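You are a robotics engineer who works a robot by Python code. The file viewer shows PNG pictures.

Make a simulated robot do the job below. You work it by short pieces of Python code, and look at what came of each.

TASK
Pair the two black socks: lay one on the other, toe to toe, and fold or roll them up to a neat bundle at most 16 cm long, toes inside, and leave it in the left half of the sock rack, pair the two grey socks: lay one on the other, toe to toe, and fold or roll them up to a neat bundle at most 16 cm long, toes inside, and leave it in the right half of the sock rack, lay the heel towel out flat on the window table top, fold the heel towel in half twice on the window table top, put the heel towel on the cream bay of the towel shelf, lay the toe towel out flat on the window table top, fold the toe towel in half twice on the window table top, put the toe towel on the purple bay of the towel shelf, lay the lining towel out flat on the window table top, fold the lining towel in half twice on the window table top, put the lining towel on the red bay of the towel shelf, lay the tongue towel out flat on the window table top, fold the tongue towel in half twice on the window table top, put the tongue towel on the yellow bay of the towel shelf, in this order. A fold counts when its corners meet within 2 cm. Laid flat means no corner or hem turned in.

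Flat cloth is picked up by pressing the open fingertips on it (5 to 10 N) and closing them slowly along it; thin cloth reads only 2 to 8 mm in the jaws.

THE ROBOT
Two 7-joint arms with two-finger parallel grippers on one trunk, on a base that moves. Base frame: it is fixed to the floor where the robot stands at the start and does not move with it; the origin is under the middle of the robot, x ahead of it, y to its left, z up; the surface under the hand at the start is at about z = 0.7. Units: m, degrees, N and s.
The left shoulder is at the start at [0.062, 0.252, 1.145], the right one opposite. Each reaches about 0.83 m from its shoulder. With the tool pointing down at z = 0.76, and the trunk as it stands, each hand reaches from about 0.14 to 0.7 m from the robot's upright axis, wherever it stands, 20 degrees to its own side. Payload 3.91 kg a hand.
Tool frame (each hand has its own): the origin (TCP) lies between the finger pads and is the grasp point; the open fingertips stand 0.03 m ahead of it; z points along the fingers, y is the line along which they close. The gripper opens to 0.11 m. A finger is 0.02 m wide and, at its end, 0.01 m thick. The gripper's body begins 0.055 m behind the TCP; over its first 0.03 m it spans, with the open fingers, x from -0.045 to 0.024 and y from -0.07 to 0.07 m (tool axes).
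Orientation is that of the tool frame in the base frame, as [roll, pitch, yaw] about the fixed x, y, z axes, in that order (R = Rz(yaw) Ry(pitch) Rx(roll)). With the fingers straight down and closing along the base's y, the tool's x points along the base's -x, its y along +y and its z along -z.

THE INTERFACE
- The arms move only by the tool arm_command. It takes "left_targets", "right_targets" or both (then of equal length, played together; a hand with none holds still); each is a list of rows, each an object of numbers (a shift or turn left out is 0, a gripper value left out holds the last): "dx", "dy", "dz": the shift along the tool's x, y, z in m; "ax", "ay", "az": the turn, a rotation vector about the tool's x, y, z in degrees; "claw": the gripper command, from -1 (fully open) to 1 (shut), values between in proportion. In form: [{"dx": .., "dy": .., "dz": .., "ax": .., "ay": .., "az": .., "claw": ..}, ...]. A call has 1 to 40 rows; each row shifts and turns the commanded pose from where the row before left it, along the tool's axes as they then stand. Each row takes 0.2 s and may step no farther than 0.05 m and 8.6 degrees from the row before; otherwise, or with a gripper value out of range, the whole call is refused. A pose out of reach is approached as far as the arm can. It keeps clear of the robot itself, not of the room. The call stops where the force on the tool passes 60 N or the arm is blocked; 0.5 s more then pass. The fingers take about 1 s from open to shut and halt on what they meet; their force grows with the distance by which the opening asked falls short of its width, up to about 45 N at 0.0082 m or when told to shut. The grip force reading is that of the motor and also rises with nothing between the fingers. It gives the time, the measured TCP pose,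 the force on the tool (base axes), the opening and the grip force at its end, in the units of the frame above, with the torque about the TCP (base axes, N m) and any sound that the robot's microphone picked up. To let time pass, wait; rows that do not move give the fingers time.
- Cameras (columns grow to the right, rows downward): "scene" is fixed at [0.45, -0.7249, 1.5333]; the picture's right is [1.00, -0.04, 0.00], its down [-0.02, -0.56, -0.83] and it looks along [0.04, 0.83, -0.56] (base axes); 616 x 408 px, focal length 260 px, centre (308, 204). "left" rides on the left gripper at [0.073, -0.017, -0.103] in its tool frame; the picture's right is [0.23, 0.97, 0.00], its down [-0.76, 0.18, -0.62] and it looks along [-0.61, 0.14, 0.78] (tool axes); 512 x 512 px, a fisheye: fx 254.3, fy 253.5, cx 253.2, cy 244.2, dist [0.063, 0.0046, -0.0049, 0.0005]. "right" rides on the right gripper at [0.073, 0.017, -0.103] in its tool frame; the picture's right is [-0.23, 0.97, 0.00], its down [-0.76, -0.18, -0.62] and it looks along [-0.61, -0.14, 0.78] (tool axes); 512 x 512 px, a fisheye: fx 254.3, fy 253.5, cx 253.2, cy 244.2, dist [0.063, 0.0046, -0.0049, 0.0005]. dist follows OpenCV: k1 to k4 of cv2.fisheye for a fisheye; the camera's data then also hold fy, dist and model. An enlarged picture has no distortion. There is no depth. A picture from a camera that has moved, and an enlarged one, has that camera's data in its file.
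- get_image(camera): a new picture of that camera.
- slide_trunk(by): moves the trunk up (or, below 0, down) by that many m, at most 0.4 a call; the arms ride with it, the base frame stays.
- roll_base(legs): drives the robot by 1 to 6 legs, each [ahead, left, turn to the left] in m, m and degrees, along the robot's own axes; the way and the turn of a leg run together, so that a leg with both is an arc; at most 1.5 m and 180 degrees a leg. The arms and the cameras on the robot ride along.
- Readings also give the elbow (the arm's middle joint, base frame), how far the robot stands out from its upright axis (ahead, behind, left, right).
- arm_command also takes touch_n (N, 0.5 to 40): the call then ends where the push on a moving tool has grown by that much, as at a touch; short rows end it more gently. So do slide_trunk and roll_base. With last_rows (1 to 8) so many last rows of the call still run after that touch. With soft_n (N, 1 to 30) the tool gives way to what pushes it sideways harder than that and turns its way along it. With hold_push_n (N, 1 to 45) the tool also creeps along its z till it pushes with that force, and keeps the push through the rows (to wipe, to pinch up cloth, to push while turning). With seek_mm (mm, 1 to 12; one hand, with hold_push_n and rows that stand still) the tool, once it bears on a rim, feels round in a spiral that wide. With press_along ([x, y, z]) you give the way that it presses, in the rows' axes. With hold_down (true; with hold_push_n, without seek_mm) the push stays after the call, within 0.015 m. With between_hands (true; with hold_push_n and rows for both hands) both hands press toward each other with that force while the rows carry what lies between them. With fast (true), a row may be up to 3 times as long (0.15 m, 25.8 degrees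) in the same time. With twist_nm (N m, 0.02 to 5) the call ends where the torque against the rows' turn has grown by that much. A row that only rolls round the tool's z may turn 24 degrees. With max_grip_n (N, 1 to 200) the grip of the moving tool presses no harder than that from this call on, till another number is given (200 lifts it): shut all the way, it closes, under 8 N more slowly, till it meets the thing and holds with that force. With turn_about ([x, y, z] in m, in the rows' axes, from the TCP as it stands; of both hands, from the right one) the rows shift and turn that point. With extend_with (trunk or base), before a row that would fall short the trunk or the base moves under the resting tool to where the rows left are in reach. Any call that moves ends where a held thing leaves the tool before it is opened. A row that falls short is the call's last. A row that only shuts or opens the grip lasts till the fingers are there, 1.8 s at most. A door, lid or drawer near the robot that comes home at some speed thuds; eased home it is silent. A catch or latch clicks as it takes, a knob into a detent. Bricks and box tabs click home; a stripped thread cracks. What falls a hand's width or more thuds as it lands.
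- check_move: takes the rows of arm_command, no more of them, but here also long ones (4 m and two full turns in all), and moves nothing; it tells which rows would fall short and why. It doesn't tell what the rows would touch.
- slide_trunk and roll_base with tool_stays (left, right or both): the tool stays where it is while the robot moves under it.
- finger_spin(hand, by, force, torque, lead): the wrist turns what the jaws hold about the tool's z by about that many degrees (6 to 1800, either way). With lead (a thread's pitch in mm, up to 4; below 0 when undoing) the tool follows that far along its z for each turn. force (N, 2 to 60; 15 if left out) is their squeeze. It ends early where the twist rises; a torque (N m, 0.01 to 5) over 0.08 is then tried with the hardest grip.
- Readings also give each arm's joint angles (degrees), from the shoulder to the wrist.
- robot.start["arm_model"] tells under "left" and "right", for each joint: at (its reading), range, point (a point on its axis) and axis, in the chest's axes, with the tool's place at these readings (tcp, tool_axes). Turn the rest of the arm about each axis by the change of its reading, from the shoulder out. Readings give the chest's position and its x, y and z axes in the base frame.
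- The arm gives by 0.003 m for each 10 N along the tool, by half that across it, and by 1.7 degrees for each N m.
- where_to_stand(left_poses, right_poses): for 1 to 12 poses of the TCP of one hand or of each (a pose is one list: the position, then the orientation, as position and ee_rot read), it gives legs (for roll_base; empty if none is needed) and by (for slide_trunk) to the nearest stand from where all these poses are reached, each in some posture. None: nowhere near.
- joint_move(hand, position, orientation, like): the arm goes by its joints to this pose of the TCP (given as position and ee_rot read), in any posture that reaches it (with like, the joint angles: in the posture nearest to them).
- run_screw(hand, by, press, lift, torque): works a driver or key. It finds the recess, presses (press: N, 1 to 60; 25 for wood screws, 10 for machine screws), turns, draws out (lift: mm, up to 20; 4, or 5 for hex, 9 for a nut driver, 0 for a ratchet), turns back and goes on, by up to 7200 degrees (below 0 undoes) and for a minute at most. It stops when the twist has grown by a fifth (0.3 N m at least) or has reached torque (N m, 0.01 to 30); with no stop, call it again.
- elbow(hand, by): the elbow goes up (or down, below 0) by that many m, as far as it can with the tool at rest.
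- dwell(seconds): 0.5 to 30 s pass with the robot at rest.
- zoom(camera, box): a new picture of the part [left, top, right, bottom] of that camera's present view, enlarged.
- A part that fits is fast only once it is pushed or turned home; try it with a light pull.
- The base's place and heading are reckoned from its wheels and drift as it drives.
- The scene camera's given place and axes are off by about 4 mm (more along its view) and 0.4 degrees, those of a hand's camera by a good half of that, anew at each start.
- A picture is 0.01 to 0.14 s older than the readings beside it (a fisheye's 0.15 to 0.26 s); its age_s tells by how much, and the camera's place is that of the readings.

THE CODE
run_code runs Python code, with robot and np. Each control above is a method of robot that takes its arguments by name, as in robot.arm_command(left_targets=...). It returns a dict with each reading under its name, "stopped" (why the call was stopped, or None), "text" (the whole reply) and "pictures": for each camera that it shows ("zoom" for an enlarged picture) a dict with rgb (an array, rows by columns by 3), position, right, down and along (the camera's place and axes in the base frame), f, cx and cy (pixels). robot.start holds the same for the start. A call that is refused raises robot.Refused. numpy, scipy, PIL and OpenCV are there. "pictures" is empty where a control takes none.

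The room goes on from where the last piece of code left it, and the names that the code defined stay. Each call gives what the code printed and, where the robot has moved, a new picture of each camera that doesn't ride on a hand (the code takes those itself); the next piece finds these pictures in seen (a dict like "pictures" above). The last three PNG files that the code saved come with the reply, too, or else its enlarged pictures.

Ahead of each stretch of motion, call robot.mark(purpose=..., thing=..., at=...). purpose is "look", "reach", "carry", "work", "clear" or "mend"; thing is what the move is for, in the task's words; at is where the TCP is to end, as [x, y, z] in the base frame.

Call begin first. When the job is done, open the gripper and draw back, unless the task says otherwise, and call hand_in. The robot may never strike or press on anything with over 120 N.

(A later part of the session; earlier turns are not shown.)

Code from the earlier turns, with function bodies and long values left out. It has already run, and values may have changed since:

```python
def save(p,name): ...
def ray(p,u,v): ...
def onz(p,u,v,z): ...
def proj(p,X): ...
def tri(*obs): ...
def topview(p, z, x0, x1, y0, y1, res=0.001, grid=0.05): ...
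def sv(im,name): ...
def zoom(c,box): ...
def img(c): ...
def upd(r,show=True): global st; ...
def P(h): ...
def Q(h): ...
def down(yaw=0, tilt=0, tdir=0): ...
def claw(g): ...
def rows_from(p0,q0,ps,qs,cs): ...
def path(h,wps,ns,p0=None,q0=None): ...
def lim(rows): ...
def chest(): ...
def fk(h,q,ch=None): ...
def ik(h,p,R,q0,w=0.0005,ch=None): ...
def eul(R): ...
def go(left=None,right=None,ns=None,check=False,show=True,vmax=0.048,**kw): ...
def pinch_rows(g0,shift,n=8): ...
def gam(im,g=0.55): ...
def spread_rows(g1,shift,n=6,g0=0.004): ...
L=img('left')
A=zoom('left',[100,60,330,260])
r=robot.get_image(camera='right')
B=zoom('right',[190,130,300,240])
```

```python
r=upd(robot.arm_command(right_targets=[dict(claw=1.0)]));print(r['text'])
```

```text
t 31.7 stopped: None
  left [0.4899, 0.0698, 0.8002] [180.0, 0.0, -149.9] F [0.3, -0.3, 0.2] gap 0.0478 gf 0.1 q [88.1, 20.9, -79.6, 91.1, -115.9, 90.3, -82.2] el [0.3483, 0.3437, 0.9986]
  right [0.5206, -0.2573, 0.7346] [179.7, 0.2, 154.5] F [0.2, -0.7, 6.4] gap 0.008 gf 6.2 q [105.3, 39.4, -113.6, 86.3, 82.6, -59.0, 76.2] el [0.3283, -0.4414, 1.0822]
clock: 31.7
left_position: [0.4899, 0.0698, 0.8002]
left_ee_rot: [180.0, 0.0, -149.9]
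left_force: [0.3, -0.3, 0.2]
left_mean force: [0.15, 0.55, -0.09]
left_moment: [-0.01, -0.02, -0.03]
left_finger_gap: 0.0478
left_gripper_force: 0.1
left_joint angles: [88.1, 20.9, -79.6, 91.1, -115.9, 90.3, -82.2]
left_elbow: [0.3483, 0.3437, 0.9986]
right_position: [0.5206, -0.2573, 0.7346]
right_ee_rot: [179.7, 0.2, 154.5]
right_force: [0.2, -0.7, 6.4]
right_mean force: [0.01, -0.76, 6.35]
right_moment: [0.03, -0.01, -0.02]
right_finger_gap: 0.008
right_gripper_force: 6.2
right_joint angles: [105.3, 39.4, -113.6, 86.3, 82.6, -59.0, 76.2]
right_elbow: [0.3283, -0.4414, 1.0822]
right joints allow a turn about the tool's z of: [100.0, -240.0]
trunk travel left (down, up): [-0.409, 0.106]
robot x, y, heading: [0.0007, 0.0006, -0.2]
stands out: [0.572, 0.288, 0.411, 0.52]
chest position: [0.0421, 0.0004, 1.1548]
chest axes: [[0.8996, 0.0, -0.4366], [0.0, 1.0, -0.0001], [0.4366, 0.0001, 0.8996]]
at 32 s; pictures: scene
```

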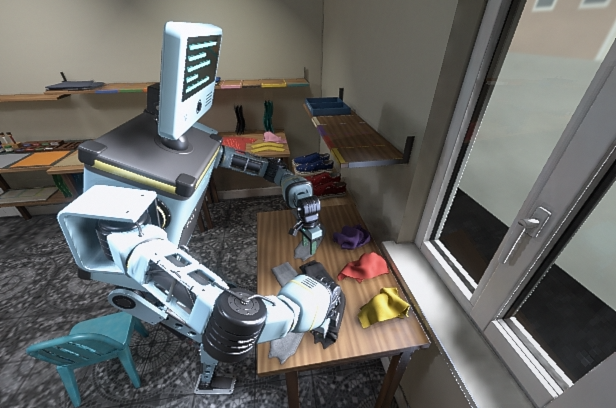

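```python
def tipw(tip,R,g=None): return (np.array(tip,float)-0.03*R.apply([0,0,1]),R,g)
def tip(h): return P(h)+0.03*Q(h).apply([0,0,1])
v=np.array([0.43,0.903,0]);t0=tip('right');print(t0)
td=-115.5
robot.mark(purpose='work',thing='black socks',at=[0.555,-0.185,0.75])
r=go(right=[tipw(t0+0.012*v+[0,0,0.028],down(-25.5,10,td)),tipw(t0+0.042*v+[0,0,0.04],down(-25.5,22,td)),tipw(t0+0.072*v+[0,0,0.022],down(-25.5,33,td))],ns=[3,3,3])
R=img('right');sv(gam(R['rgb']),'b.png');sv(gam(zoom('scene',[290,255,370,365])['rgb']),'a.png');L=img('left');sv(gam(L['rgb']),'c.png')
```

```text
[ 0.52076214 -0.25720331  0.70460059]
t 34.3 stopped: None
  left [0.4902, 0.0695, 0.8001] [180.0, 0.0, -149.9] F [-1.0, -0.2, 0.5] gap 0.0478 gf 0.1 q [88.2, 20.9, -79.6, 91.1, -115.9, 90.3, -82.2] el [0.3483, 0.3437, 0.9986]
  right [0.5586, -0.1768, 0.7467] [-146.8, -0.2, 154.7] F [0.7, 0.4, 0.1] gap 0.0079 gf 5.9 q [101.8, 2.5, -117.3, 43.5, 88.4, -91.9, 69.9] el [0.3819, -0.2391, 1.0533]
at 35 s; pictures: scene, b.png, a.png, c.png
```

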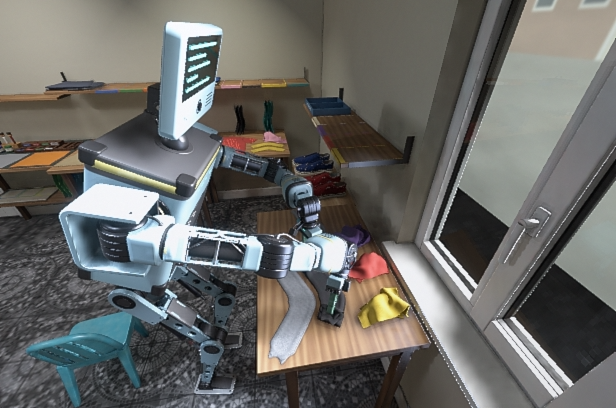

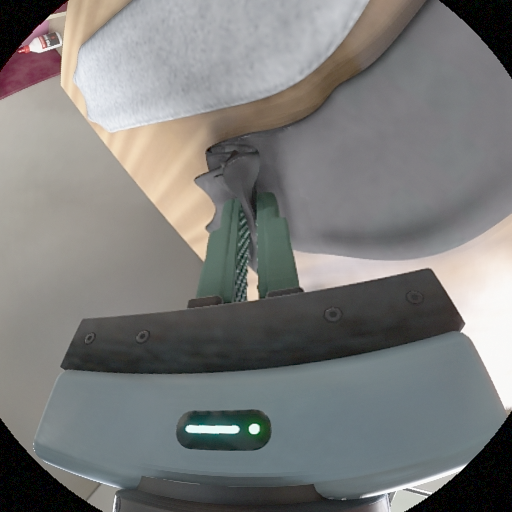

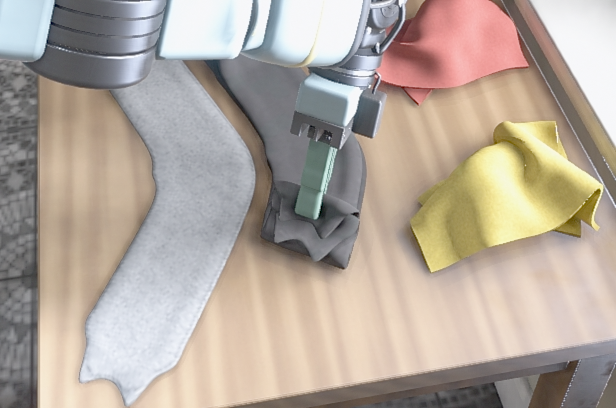

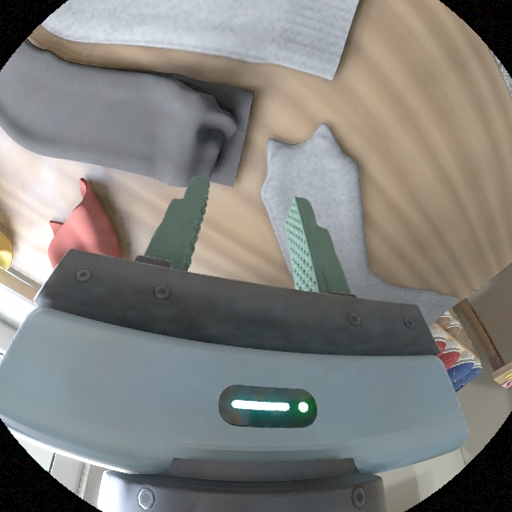

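```python
Z=zoom('scene',[300,280,365,345]);sv(gam(Z['rgb']),'a.png');sv(gam(topview(Z,0.708,0.45,0.68,-0.3,-0.05,res=0.0004)),'b.png');sv(gam(topview(R,0.706,0.45,0.68,-0.3,-0.05,res=0.0004)),'c.png')
```

```text
at 35 s; pictures: a.png, b.png, c.png
```

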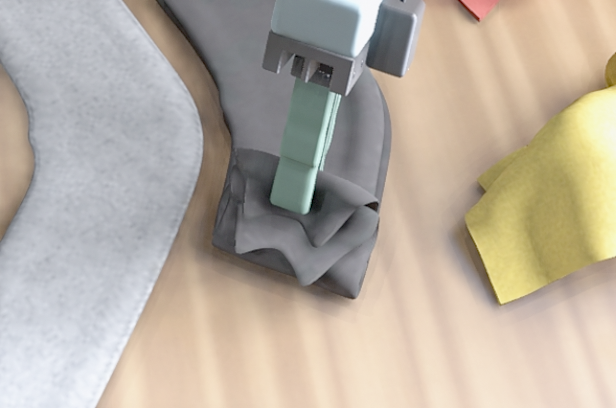

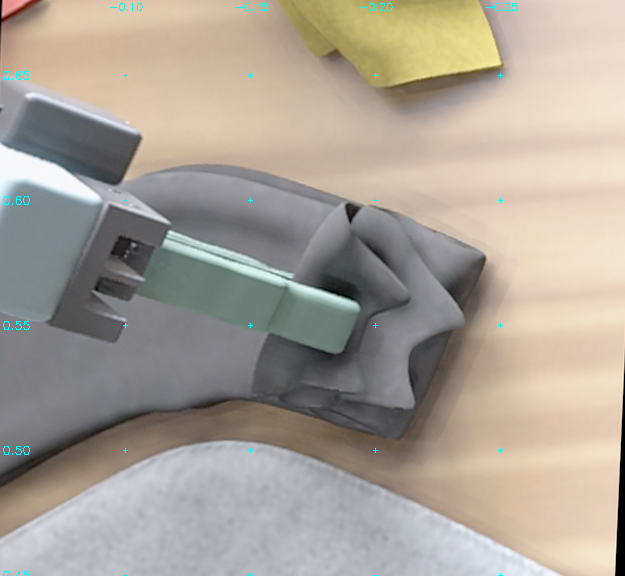

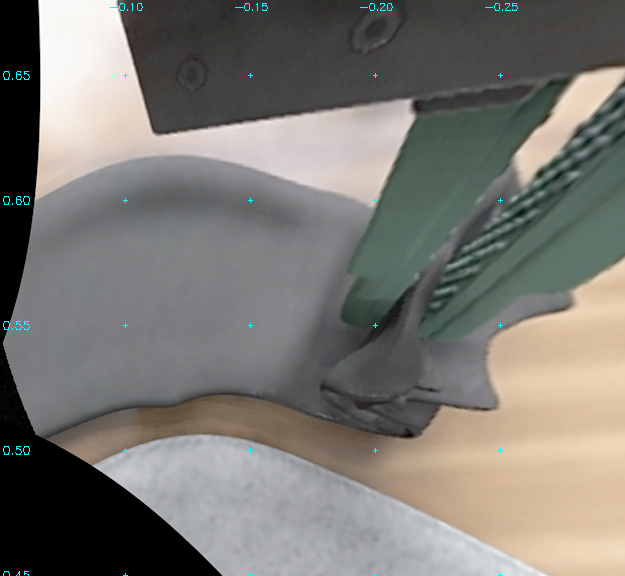

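```python
t1=tip('right')
r=go(right=[tipw(t1+0.02*v+[0,0,-0.004],down(-25.5,33,td)),tipw(t1+0.024*v+[0,0,-0.004],down(-25.5,33,td),0.022),tipw(t1+0.045*v+[0,0,0.03],down(-25.5,25,td)),tipw(t1+0.0*v+[0,0,0.05],down(-25.5,5,td),0.05)],ns=[2,3,3,4])
Z=zoom('scene',[300,280,365,345]);sv(gam(Z['rgb']),'a.png');R=img('right');sv(gam(R['rgb']),'b.png');sv(gam(topview(R,0.708,0.45,0.68,-0.3,-0.05,res=0.0004)),'c.png')
```

```text
t 37.8 stopped: None
  left [0.4901, 0.0697, 0.8] [180.0, 0.0, -149.9] F [0.4, -0.8, 0.3] gap 0.0478 gf 0.0 q [88.1, 20.9, -79.6, 91.0, -115.9, 90.3, -82.2] el [0.3489, 0.3434, 1.0015]
  right [0.551, -0.1884, 0.8022] [-175.0, -0.1, 154.6] F [0.4, -0.1, 0.1] gap 0.0496 gf 0.1 q [111.4, 27.8, -110.8, 80.3, 88.9, -71.8, 78.9] el [0.3679, -0.3834, 1.1124]
at 38 s; pictures: scene, a.png, b.png, c.png
```

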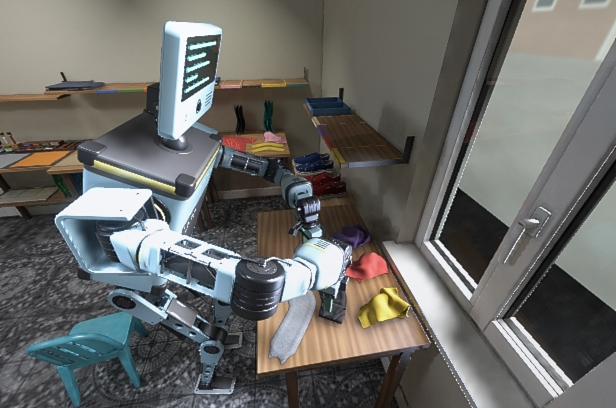

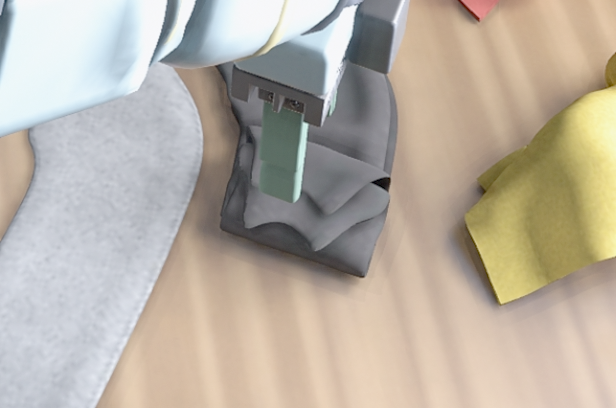

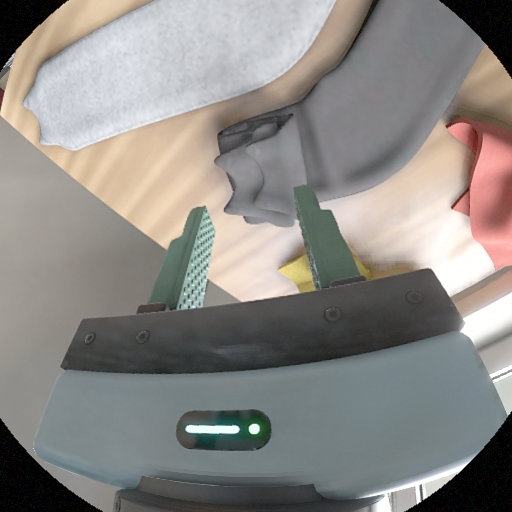

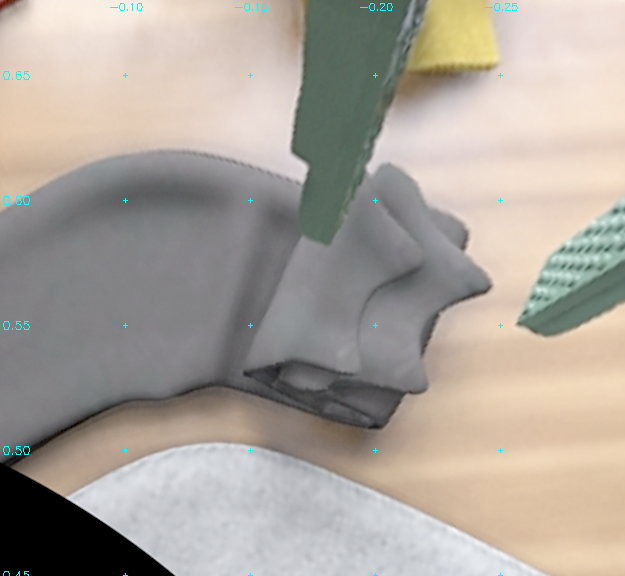

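```python
print('apex in',tri((Z,248,127),(R,293,114)))
print('toe tip',tri((Z,316,250),(R,224,210)))
print('toe tip in',tri((Z,245,225),(R,214,160)))
print('fold in',tri((Z,220,229),(R,218,133)))
print('fold out',onz(Z,364,277,0.703), 'apex out',onz(Z,391,180,0.722))
```

```text
apex in (array([ 0.5293, -0.1462,  0.7208]), [0.0003, 0.0003])
toe tip (array([ 0.5567, -0.2312,  0.7329]), [0.0007, 0.0007])
toe tip in (array([ 0.5213, -0.2112,  0.7268]), [0.0005, 0.0005])
fold in (array([ 0.509 , -0.2013,  0.7085]), [0.0004, 0.0004])
fold out [ 0.58534318 -0.22933002  0.703     ] apex out [ 0.60588336 -0.18443685  0.722     ]
at 38 s; pictures: none, as the robot has not moved
```

```python
Rg=down(-23,3,67)
robot.mark(purpose='work',thing='black socks',at=[0.556,-0.196,0.734])
r=go(right=[tipw([0.555,-0.196,0.755],Rg,0.08),tipw([0.556,-0.196,0.712],Rg)],ns=[3,4])
r=upd(robot.arm_command(right_targets=[dict(dz=0.004),{},{}]+pinch_rows(0.08,0.031,n=10),hold_push_n=7))
Z=zoom('scene',[300,275,365,340]);sv(gam(Z['rgb']),'a.png');B=zoom('right',[130,80,380,280]);sv(gam(B['rgb']),'b.png')
```

```text
t 39.6 stopped: None
  left [0.4902, 0.0697, 0.8001] [180.0, 0.0, -149.9] F [0.2, 0.2, -1.0] gap 0.0478 gf 0.0 q [88.1, 20.9, -79.6, 91.0, -115.9, 90.3, -82.2] el [0.3489, 0.3434, 1.0015]
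  right [0.5559, -0.1975, 0.7421] [177.1, -0.1, 156.9] F [-0.3, -0.2, -0.3] gap 0.0798 gf 0.1 q [103.5, 30.5, -108.9, 77.1, 85.5, -60.5, 72.4] el [0.3528, -0.396, 1.0722]
t 47.5 stopped: None
  left [0.4899, 0.0696, 0.8002] [180.0, 0.0, -149.9] F [0.1, 0.6, -0.6] gap 0.0478 gf 0.2 q [88.1, 20.9, -79.6, 91.0, -115.9, 90.3, -82.2] el [0.3489, 0.3434, 1.0015]
  right [0.5688, -0.1707, 0.7336] [177.2, 0.2, 156.9] F [-0.9, -2.8, 4.5] gap 0.0109 gf 44.4 q [101.7, 25.1, -107.5, 71.3, 85.4, -61.1, 72.1] el [0.3617, -0.3661, 1.0611]
at 48 s; pictures: scene, a.png, b.png
```

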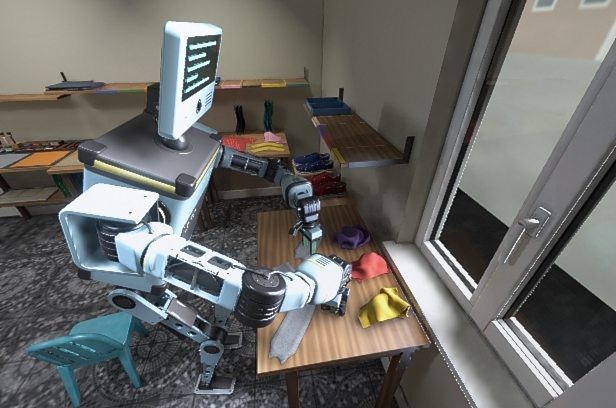

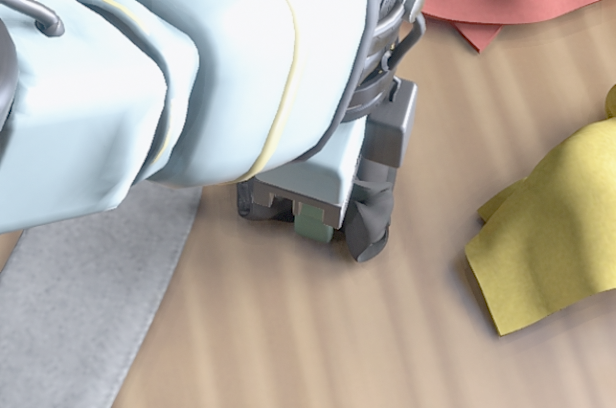

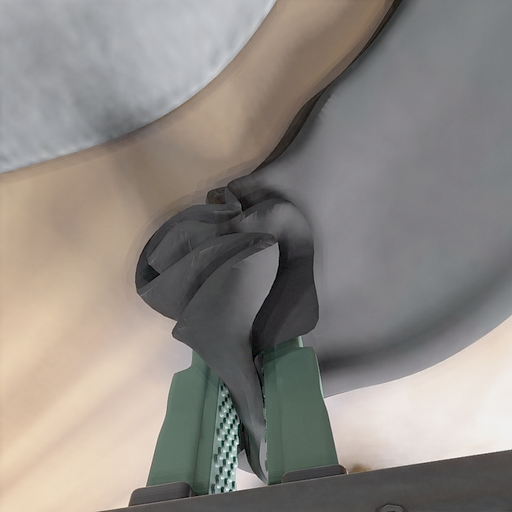

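```python
robot.mark(purpose='work',thing='black socks',at=[0.54,-0.065,0.755])
WR=[tipw([0.573,-0.152,0.735],down(-12,5,-100)),tipw([0.568,-0.115,0.748],down(10,20,-80)),tipw([0.549,-0.078,0.728],down(28,33,-62))]
WL=[([0.475,0.13,0.81],down(30)),([0.46,0.19,0.815],down(30)),([0.45,0.22,0.815],down(30))]
go(left=WL,right=WR,ns=[3,4,4],check=True)
r=go(left=WL,right=WR,ns=[3,4,4])
Z=zoom('scene',[290,250,365,325]);sv(gam(Z['rgb']),'a.png');R=img('right');sv(gam(R['rgb']),'b.png');L=img('left');sv(gam(L['rgb']),'c.png')
```

```text
[3, 4, 4] every row is in reach
t 51.6 stopped: None
  left [0.451, 0.2181, 0.8148] [180.0, 0.0, -149.9] F [-0.8, 0.6, 0.2] gap 0.0478 gf 0.1 q [85.5, 46.7, -77.0, 110.1, -112.5, 88.1, -88.5] el [0.2798, 0.4747, 1.026]
  right [0.5414, -0.0618, 0.7517] [-147.4, 0.0, -152.2] F [0.3, -0.1, 0.2] gap 0.0098 gf 45.1 q [106.6, -3.2, -122.6, 67.1, 70.8, -81.7, 52.5] el [0.3833, -0.2093, 1.0776]
at 53 s; pictures: scene, a.png, b.png, c.png
```

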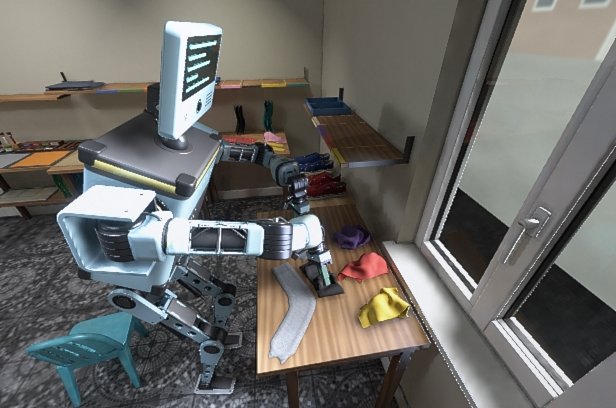

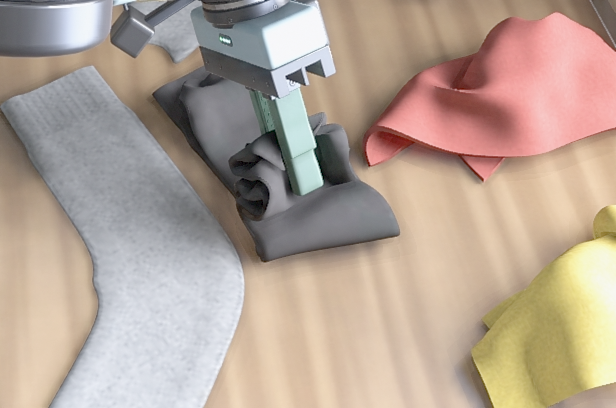

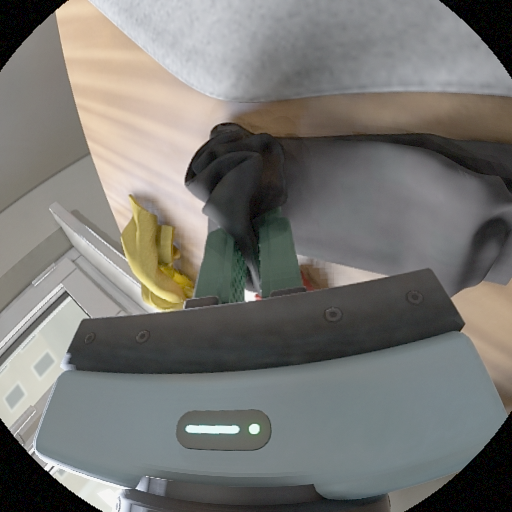

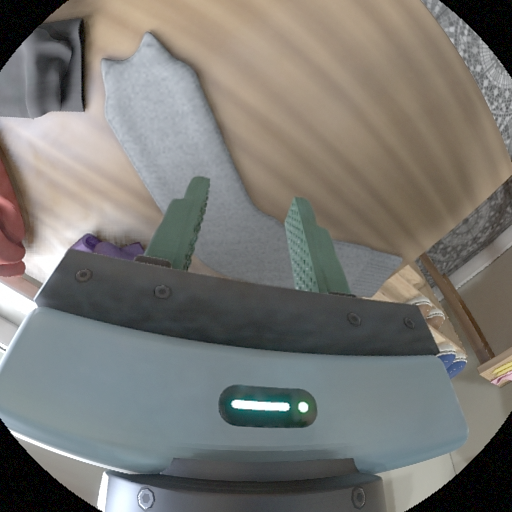

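```python
u=np.array([0.507,-0.862,0]);t1=tip('right');Rr=down(28,33,-62)
r=go(right=[tipw(t1-0.006*u+[0,0,-0.005],Rr),tipw(t1-0.018*u+[0,0,-0.003],Rr,0.024),tipw(t1-0.045*u+[0,0,0.03],down(28,28,-62)),tipw([0.50,0.02,0.775],down(30,0,-62),0.055)],ns=[1,3,3,5])
Z=zoom('scene',[290,250,365,325]);sv(gam(Z['rgb']),'a.png');R=img('right');sv(gam(R['rgb']),'b.png');sv(gam(topview(R,0.706,0.42,0.66,-0.18,0.12,res=0.0004)),'c.png')
```

```text
t 57.9 stopped: None
  left [0.4509, 0.2182, 0.8148] [180.0, 0.0, -149.9] F [0.5, 0.1, -0.6] gap 0.0478 gf 0.1 q [85.7, 46.7, -76.9, 110.3, -112.4, 88.2, -88.4] el [0.2798, 0.4747, 1.026]
  right [0.4993, 0.021, 0.8036] [-179.5, 0.1, -149.9] F [0.5, 0.2, 0.5] gap 0.0549 gf 0.1 q [108.1, 4.7, -106.2, 77.2, 85.4, -72.2, 44.4] el [0.3918, -0.2526, 1.0933]
at 58 s; pictures: scene, a.png, b.png, c.png
```

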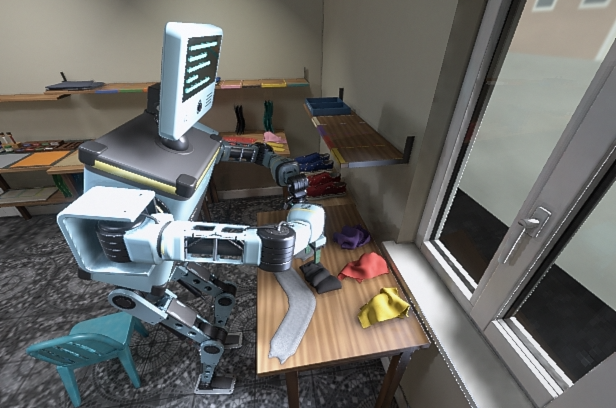

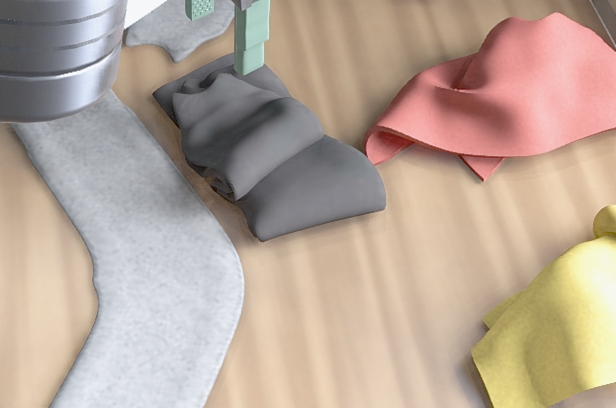

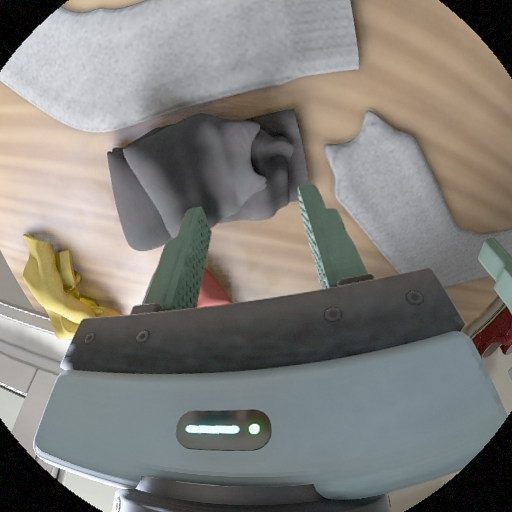

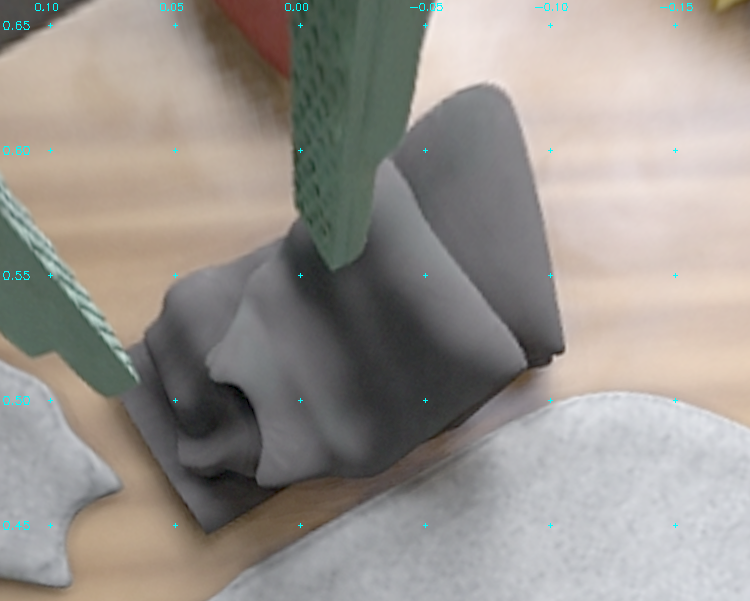

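```python
ZTB=0.6998
def scoop_wps(edge,d,yaw,th,e_in,g0,g1=0.008,n=9,press=0.001,rise=0.003):
    """edge: xy of cloth edge; d: unit xy pointing into the cloth; inner finger's face stays at e_in."""
    d=np.array([d[0],d[1],0.]);d/=np.linalg.norm(d);R=down(yaw,th,np.degrees(np.arctan2(d[1],d[0])))
    s,c=np.sin(np.radians(th)),np.cos(np.radians(th));W=[]
    for i in range(n+1):
        f=i/n;g=g0+(g1-g0)*f
        t=np.array([edge[0],edge[1],0])+d*(e_in-g/2*c);t[2]=ZTB-press+(g/2+0.01)*s+rise*max(0,(f-0.55)/0.45)
        W.append(tipw(t,R,g))
    return W
def play(h,W,extra=None,**kw):
    rows=rows_from(P(h),Q(h),[w[0] for w in W],[w[1] for w in W],[claw(w[2]) if len(w)>2 and w[2] is not None else None for w in W])+(extra or [])
    return upd(robot.arm_command(**{h+'_targets':rows},**kw))
W=scoop_wps([0.488,0.058],u,30,18,0.042,0.05)
robot.mark(purpose='work',thing='black socks',at=[float(x) for x in W[0][0]])
r=go(right=[(W[0][0]+[0,0,0.025],W[0][1],0.05),(W[0][0]+[0,0,0.002],W[0][1])],ns=[3,3])
B=zoom('right',[130,80,380,280]);sv(gam(B['rgb']),'b.png');L=img('left');sv(gam(L['rgb']),'c.png');Z=zoom('scene',[290,240,350,300]);sv(gam(Z['rgb']),'a.png')
```

```text
t 59.4 stopped: None
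  left [0.4509, 0.2181, 0.8147] [180.0, 0.0, -149.9] F [0.3, 0.5, -0.1] gap 0.0478 gf 0.1 q [85.7, 46.7, -76.9, 110.3, -112.4, 88.2, -88.4] el [0.2815, 0.4749, 1.0273]
  right [0.4912, 0.0492, 0.7395] [-162.3, 0.3, -149.9] F [0.4, -0.1, -0.3] gap 0.0497 gf 0.2 q [102.4, -10.8, -115.4, 62.9, 75.6, -77.1, 51.3] el [0.3714, -0.164, 1.0574]
at 60 s; pictures: scene, b.png, c.png, a.png
```

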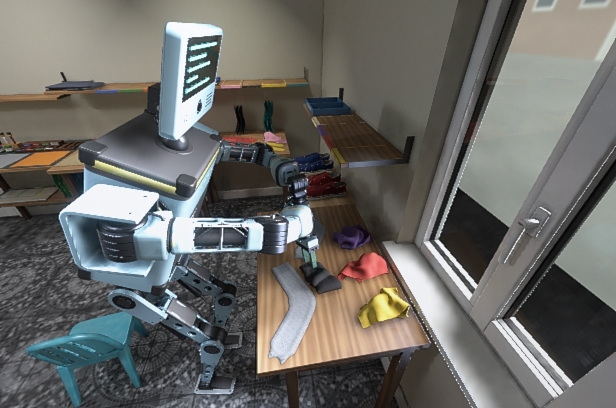

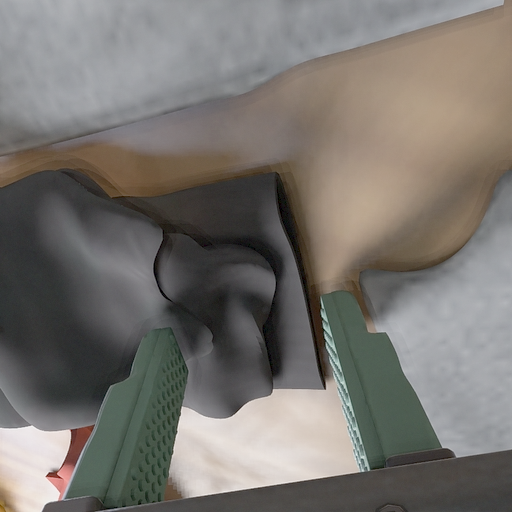

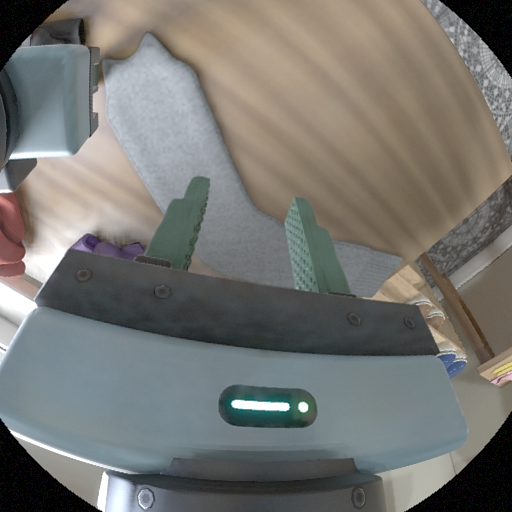

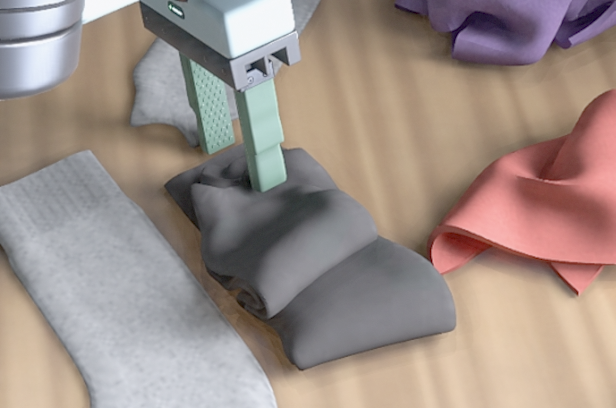

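```python
r=play('right',W,extra=[dict(claw=1.0)])
B=zoom('right',[130,80,380,280]);sv(gam(B['rgb']),'b.png');Z=zoom('scene',[290,240,350,300]);sv(gam(Z['rgb']),'a.png')
```

```text
t 62.1 stopped: None
  left [0.4508, 0.2182, 0.8147] [180.0, 0.0, -149.9] F [-0.5, -0.3, 0.0] gap 0.0478 gf 0.0 q [85.7, 46.7, -76.9, 110.3, -112.4, 88.2, -88.4] el [0.2815, 0.4749, 1.0273]
  right [0.5034, 0.0315, 0.7365] [-162.0, 0.0, -150.0] F [-0.5, 1.1, 2.3] gap 0.0034 gf 39.9 q [102.9, -9.4, -116.8, 62.3, 76.4, -75.8, 49.5] el [0.3715, -0.1712, 1.059]
at 62 s; pictures: scene, b.png, a.png
```

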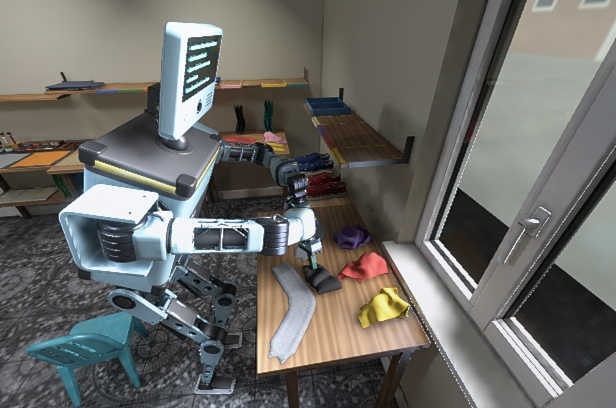

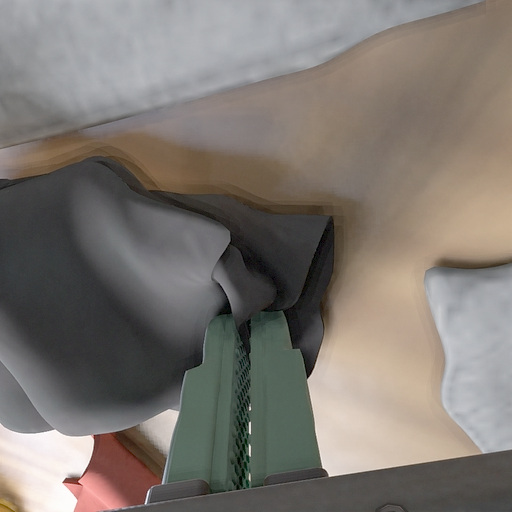

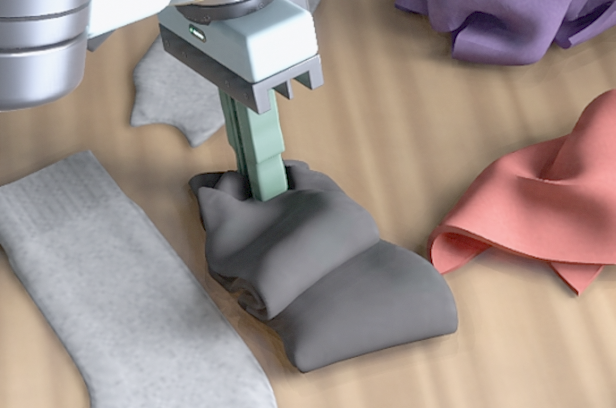

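```python
B=zoom('right',[205,150,295,240]);sv(gam(B['rgb'],0.45),'b.png');A=zoom('left',[0,0,140,140]);sv(gam(A['rgb'],0.45),'a.png')
```

```text
at 62 s; pictures: b.png, a.png
```

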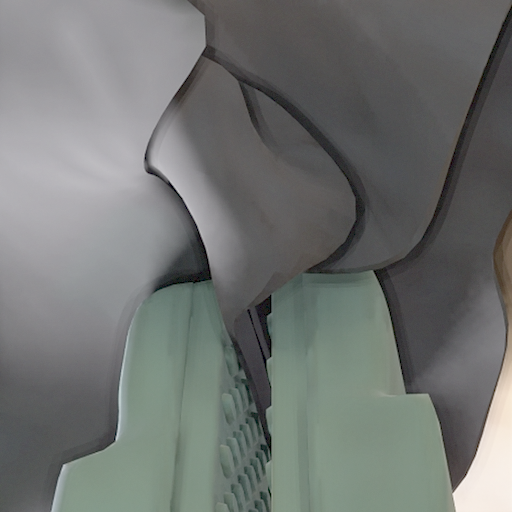

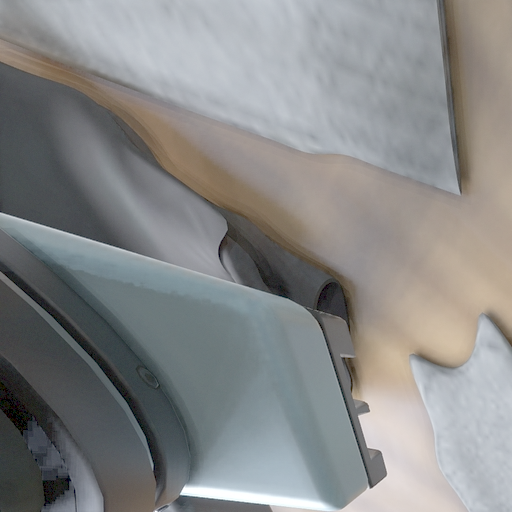

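```python
t1=tip('right');print(t1)
r=go(right=[tipw(t1+0.006*u+[0,0,0.033],down(30,5,-59.5))],ns=[4])
B=zoom('right',[130,80,380,280]);sv(gam(B['rgb']),'b.png');Z=zoom('scene',[290,240,350,300]);sv(gam(Z['rgb']),'a.png');A=zoom('left',[0,0,140,140]);sv(gam(A['rgb'],0.45),'c.png')
```

```text
[0.50803525 0.0234715  0.7079683 ]
t 63.5 stopped: None
  left [0.4509, 0.2182, 0.8146] [180.0, 0.0, -149.9] F [-0.6, -0.2, -0.1] gap 0.0478 gf 0.1 q [85.7, 46.7, -76.9, 110.3, -112.4, 88.2, -88.4] el [0.2806, 0.4746, 1.0268]
  right [0.5095, 0.022, 0.7707] [-175.1, -0.2, -149.8] F [0.2, 0.1, 0.2] gap 0.0034 gf 40.1 q [105.3, 0.6, -108.9, 70.5, 82.1, -72.2, 43.7] el [0.3853, -0.2257, 1.0724]
at 64 s; pictures: scene, b.png, a.png, c.png
```

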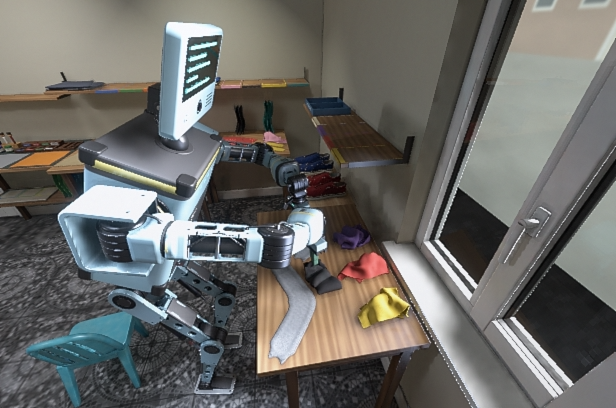

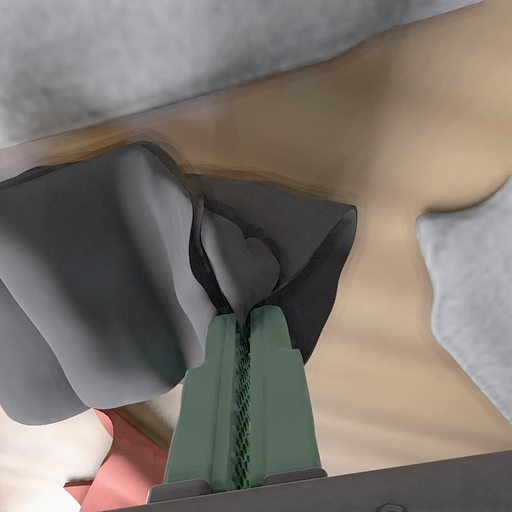

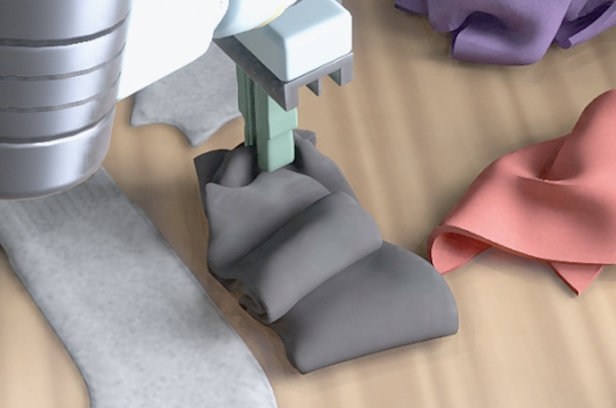

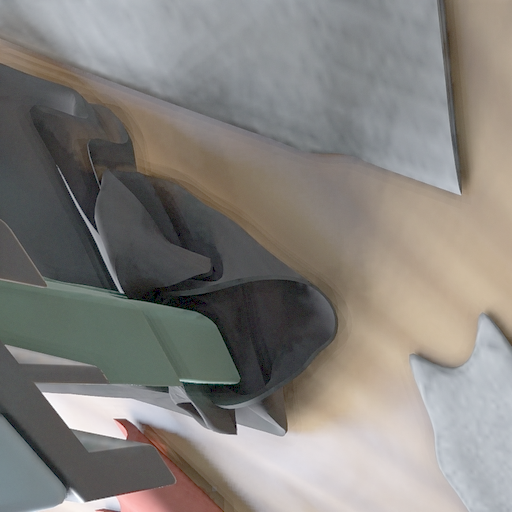

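```python
e0=np.array([0.488,0.058,0])
def E(e,z): return e0+e*u+[0,0,z]
r=go(right=[tipw(E(0.07,0.762),down(30,8,120.5)),tipw(E(0.11,0.762),down(30,22,120.5)),tipw(E(0.142,0.742),down(30,33,120.5))],ns=[3,3,3])
R=img('right');sv(gam(R['rgb']),'b.png');Z=zoom('scene',[290,245,360,315]);sv(gam(Z['rgb']),'a.png');A=zoom('left',[0,0,140,140]);sv(gam(A['rgb'],0.45),'c.png')
```

```text
t 65.9 stopped: None
  left [0.4509, 0.2182, 0.8148] [180.0, 0.0, -149.9] F [0.5, 0.2, 0.0] gap 0.0478 gf 0.2 q [85.6, 46.7, -76.9, 110.2, -112.5, 88.2, -88.5] el [0.2806, 0.4746, 1.0268]
  right [0.568, -0.0797, 0.7676] [147.0, 0.4, -150.2] F [-1.0, 0.4, 0.2] gap 0.0034 gf 40.1 q [93.7, 16.3, -88.1, 50.5, 110.5, -72.5, -4.5] el [0.3661, -0.3165, 1.025]
at 66 s; pictures: scene, b.png, a.png, c.png
```

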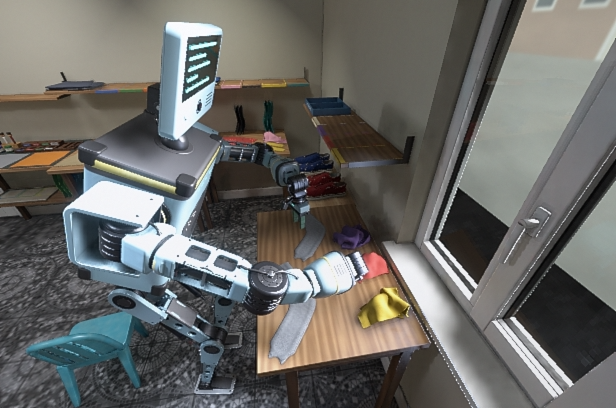

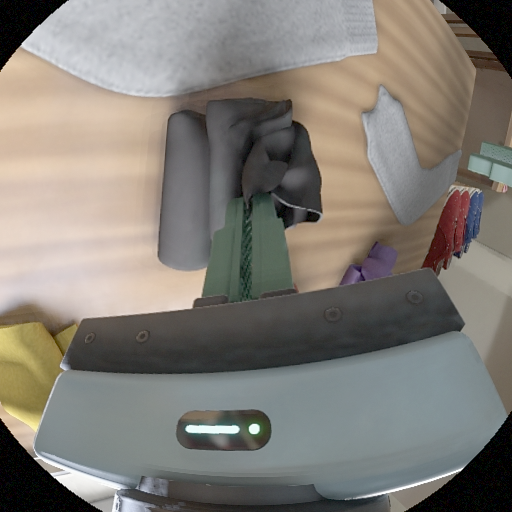

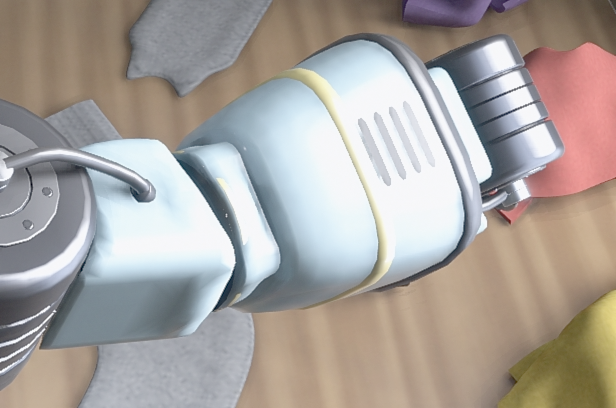

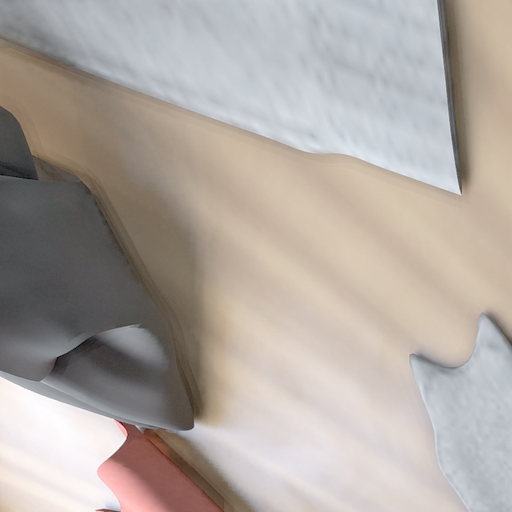

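```python
B=zoom('right',[140,80,340,280]);sv(gam(B['rgb'],0.5),'b.png');sv(gam(topview(R,0.71,0.45,0.68,-0.18,0.06,res=0.0004)),'c.png')
```

```text
at 66 s; pictures: b.png, c.png
```

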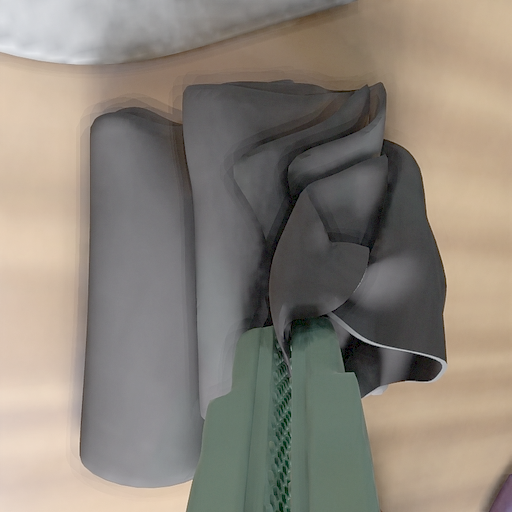

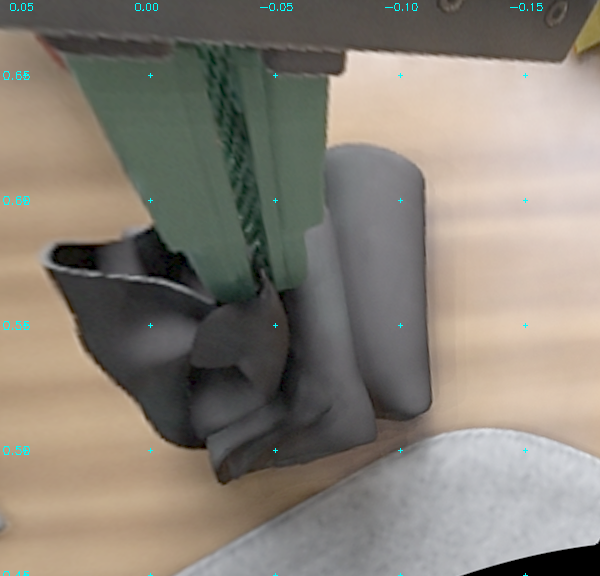

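```python
Rr=down(15,33,105)
r=go(right=[tipw([0.563,-0.088,0.744],down(22,33,112)),tipw([0.564,-0.103,0.733],Rr)],ns=[3,2])
B=zoom('right',[140,80,380,280]);sv(gam(B['rgb'],0.5),'b.png')
```

```text
t 67.3 stopped: None
  left [0.4508, 0.2181, 0.8147] [180.0, 0.0, -149.9] F [0.0, -0.1, 0.8] gap 0.0478 gf 0.1 q [85.5, 46.7, -77.0, 110.1, -112.5, 88.1, -88.5] el [0.2806, 0.4746, 1.0268]
  right [0.5663, -0.117, 0.7581] [147.1, -0.3, -164.9] F [0.2, -0.3, 0.8] gap 0.0034 gf 40.0 q [92.3, 25.7, -89.5, 61.0, 110.2, -62.7, 8.6] el [0.3487, -0.37, 1.0203]
at 67 s; pictures: scene, b.png
```

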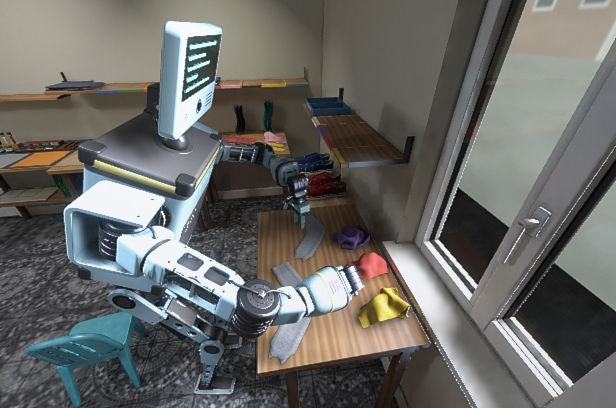

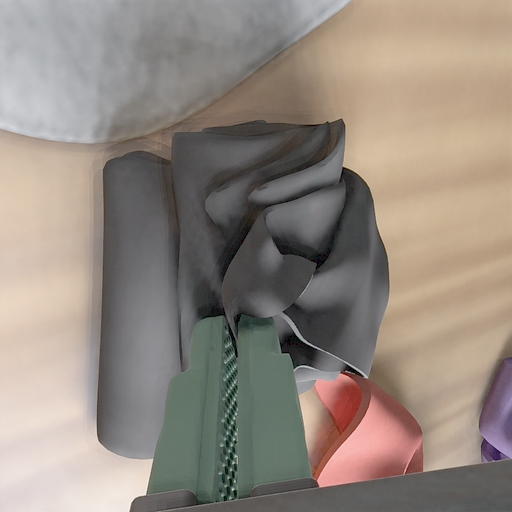

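```python
t1=tip('right');w=np.array([0.26,-0.966,0])
robot.mark(purpose='clear',thing='black socks',at=[0.5,-0.24,0.83])
r=go(right=[tipw(t1+[0,0,-0.006],Rr),tipw(t1+0.004*w+[0,0,-0.005],Rr,0.018),tipw(t1+0.035*w+[0,0,0.025],Rr),tipw([0.50,-0.24,0.80],down(-10,5,100),0.045)],ns=[1,3,3,6])
R=img('right');sv(gam(R['rgb']),'b.png');Z=zoom('scene',[295,255,360,320]);sv(gam(Z['rgb']),'a.png')
```

```text
t 70.7 stopped: None
  left [0.4508, 0.2182, 0.8145] [180.0, 0.0, -149.9] F [-0.2, 0.5, 0.3] gap 0.0478 gf 0.1 q [85.6, 46.7, -76.9, 110.2, -112.5, 88.2, -88.4] el [0.2806, 0.4746, 1.0268]
  right [0.5041, -0.2444, 0.8289] [175.4, -1.6, 170.0] F [0.1, -0.5, 0.0] gap 0.0451 gf 0.1 q [110.1, 47.2, -103.9, 98.7, 86.8, -69.4, 62.0] el [0.3047, -0.4749, 1.1122]
at 71 s; pictures: scene, b.png, a.png
```

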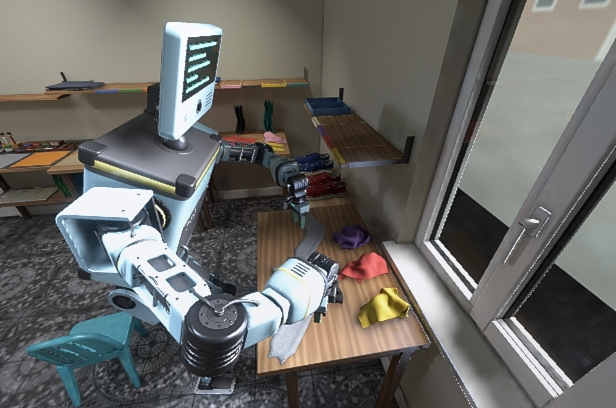

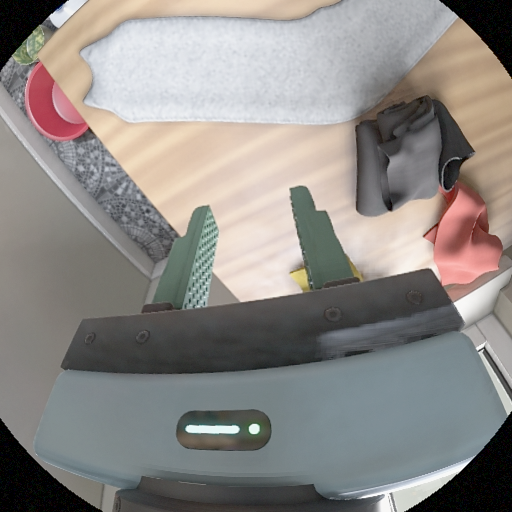

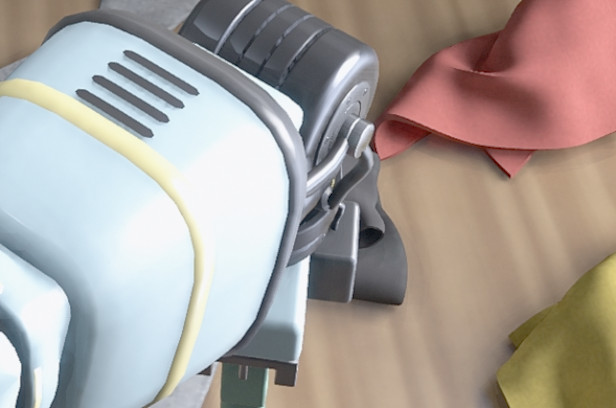

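```python
B=zoom('right',[345,85,490,230]);sv(gam(B['rgb'],0.55),'b.png');sv(gam(topview(B,0.715,0.47,0.68,-0.18,0.06,res=0.0004)),'c.png')
```

```text
at 71 s; pictures: b.png, c.png
```

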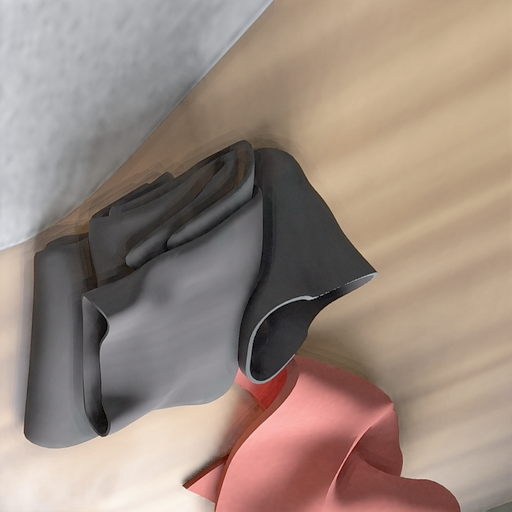

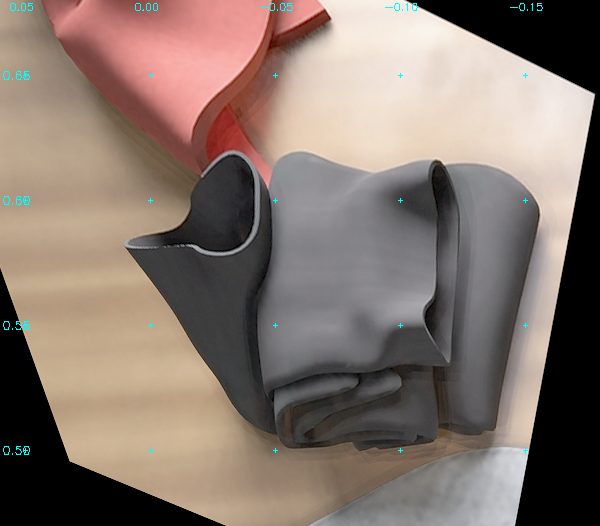

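```python
robot.mark(purpose='reach',thing='black socks',at=[0.54,-0.01,0.82])
r=go(left=[([0.535,0.0,0.825],down(5),0.06)],ns=[7])
L=img('left');sv(gam(L['rgb']),'b.png');A=zoom('left',[60,60,260,260]);sv(gam(A['rgb']),'a.png');B=zoom('right',[345,85,490,230]);sv(gam(B['rgb'],0.55),'c.png')
```

```text
t 72.5 stopped: None
  left [0.5355, -0.0002, 0.825] [179.4, -0.1, -174.9] F [-0.2, 0.1, -0.6] gap 0.0599 gf 0.2 q [95.1, 6.9, -81.5, 72.2, -111.5, 89.7, -110.9] el [0.3747, 0.2631, 1.0277]
  right [0.5044, -0.244, 0.8286] [175.4, -1.9, 170.1] F [0.1, -0.6, -0.7] gap 0.0451 gf 0.0 q [110.1, 47.1, -103.8, 98.6, 87.0, -69.4, 61.7] el [0.308, -0.4762, 1.1138]
at 72 s; pictures: scene, b.png, a.png, c.png
```

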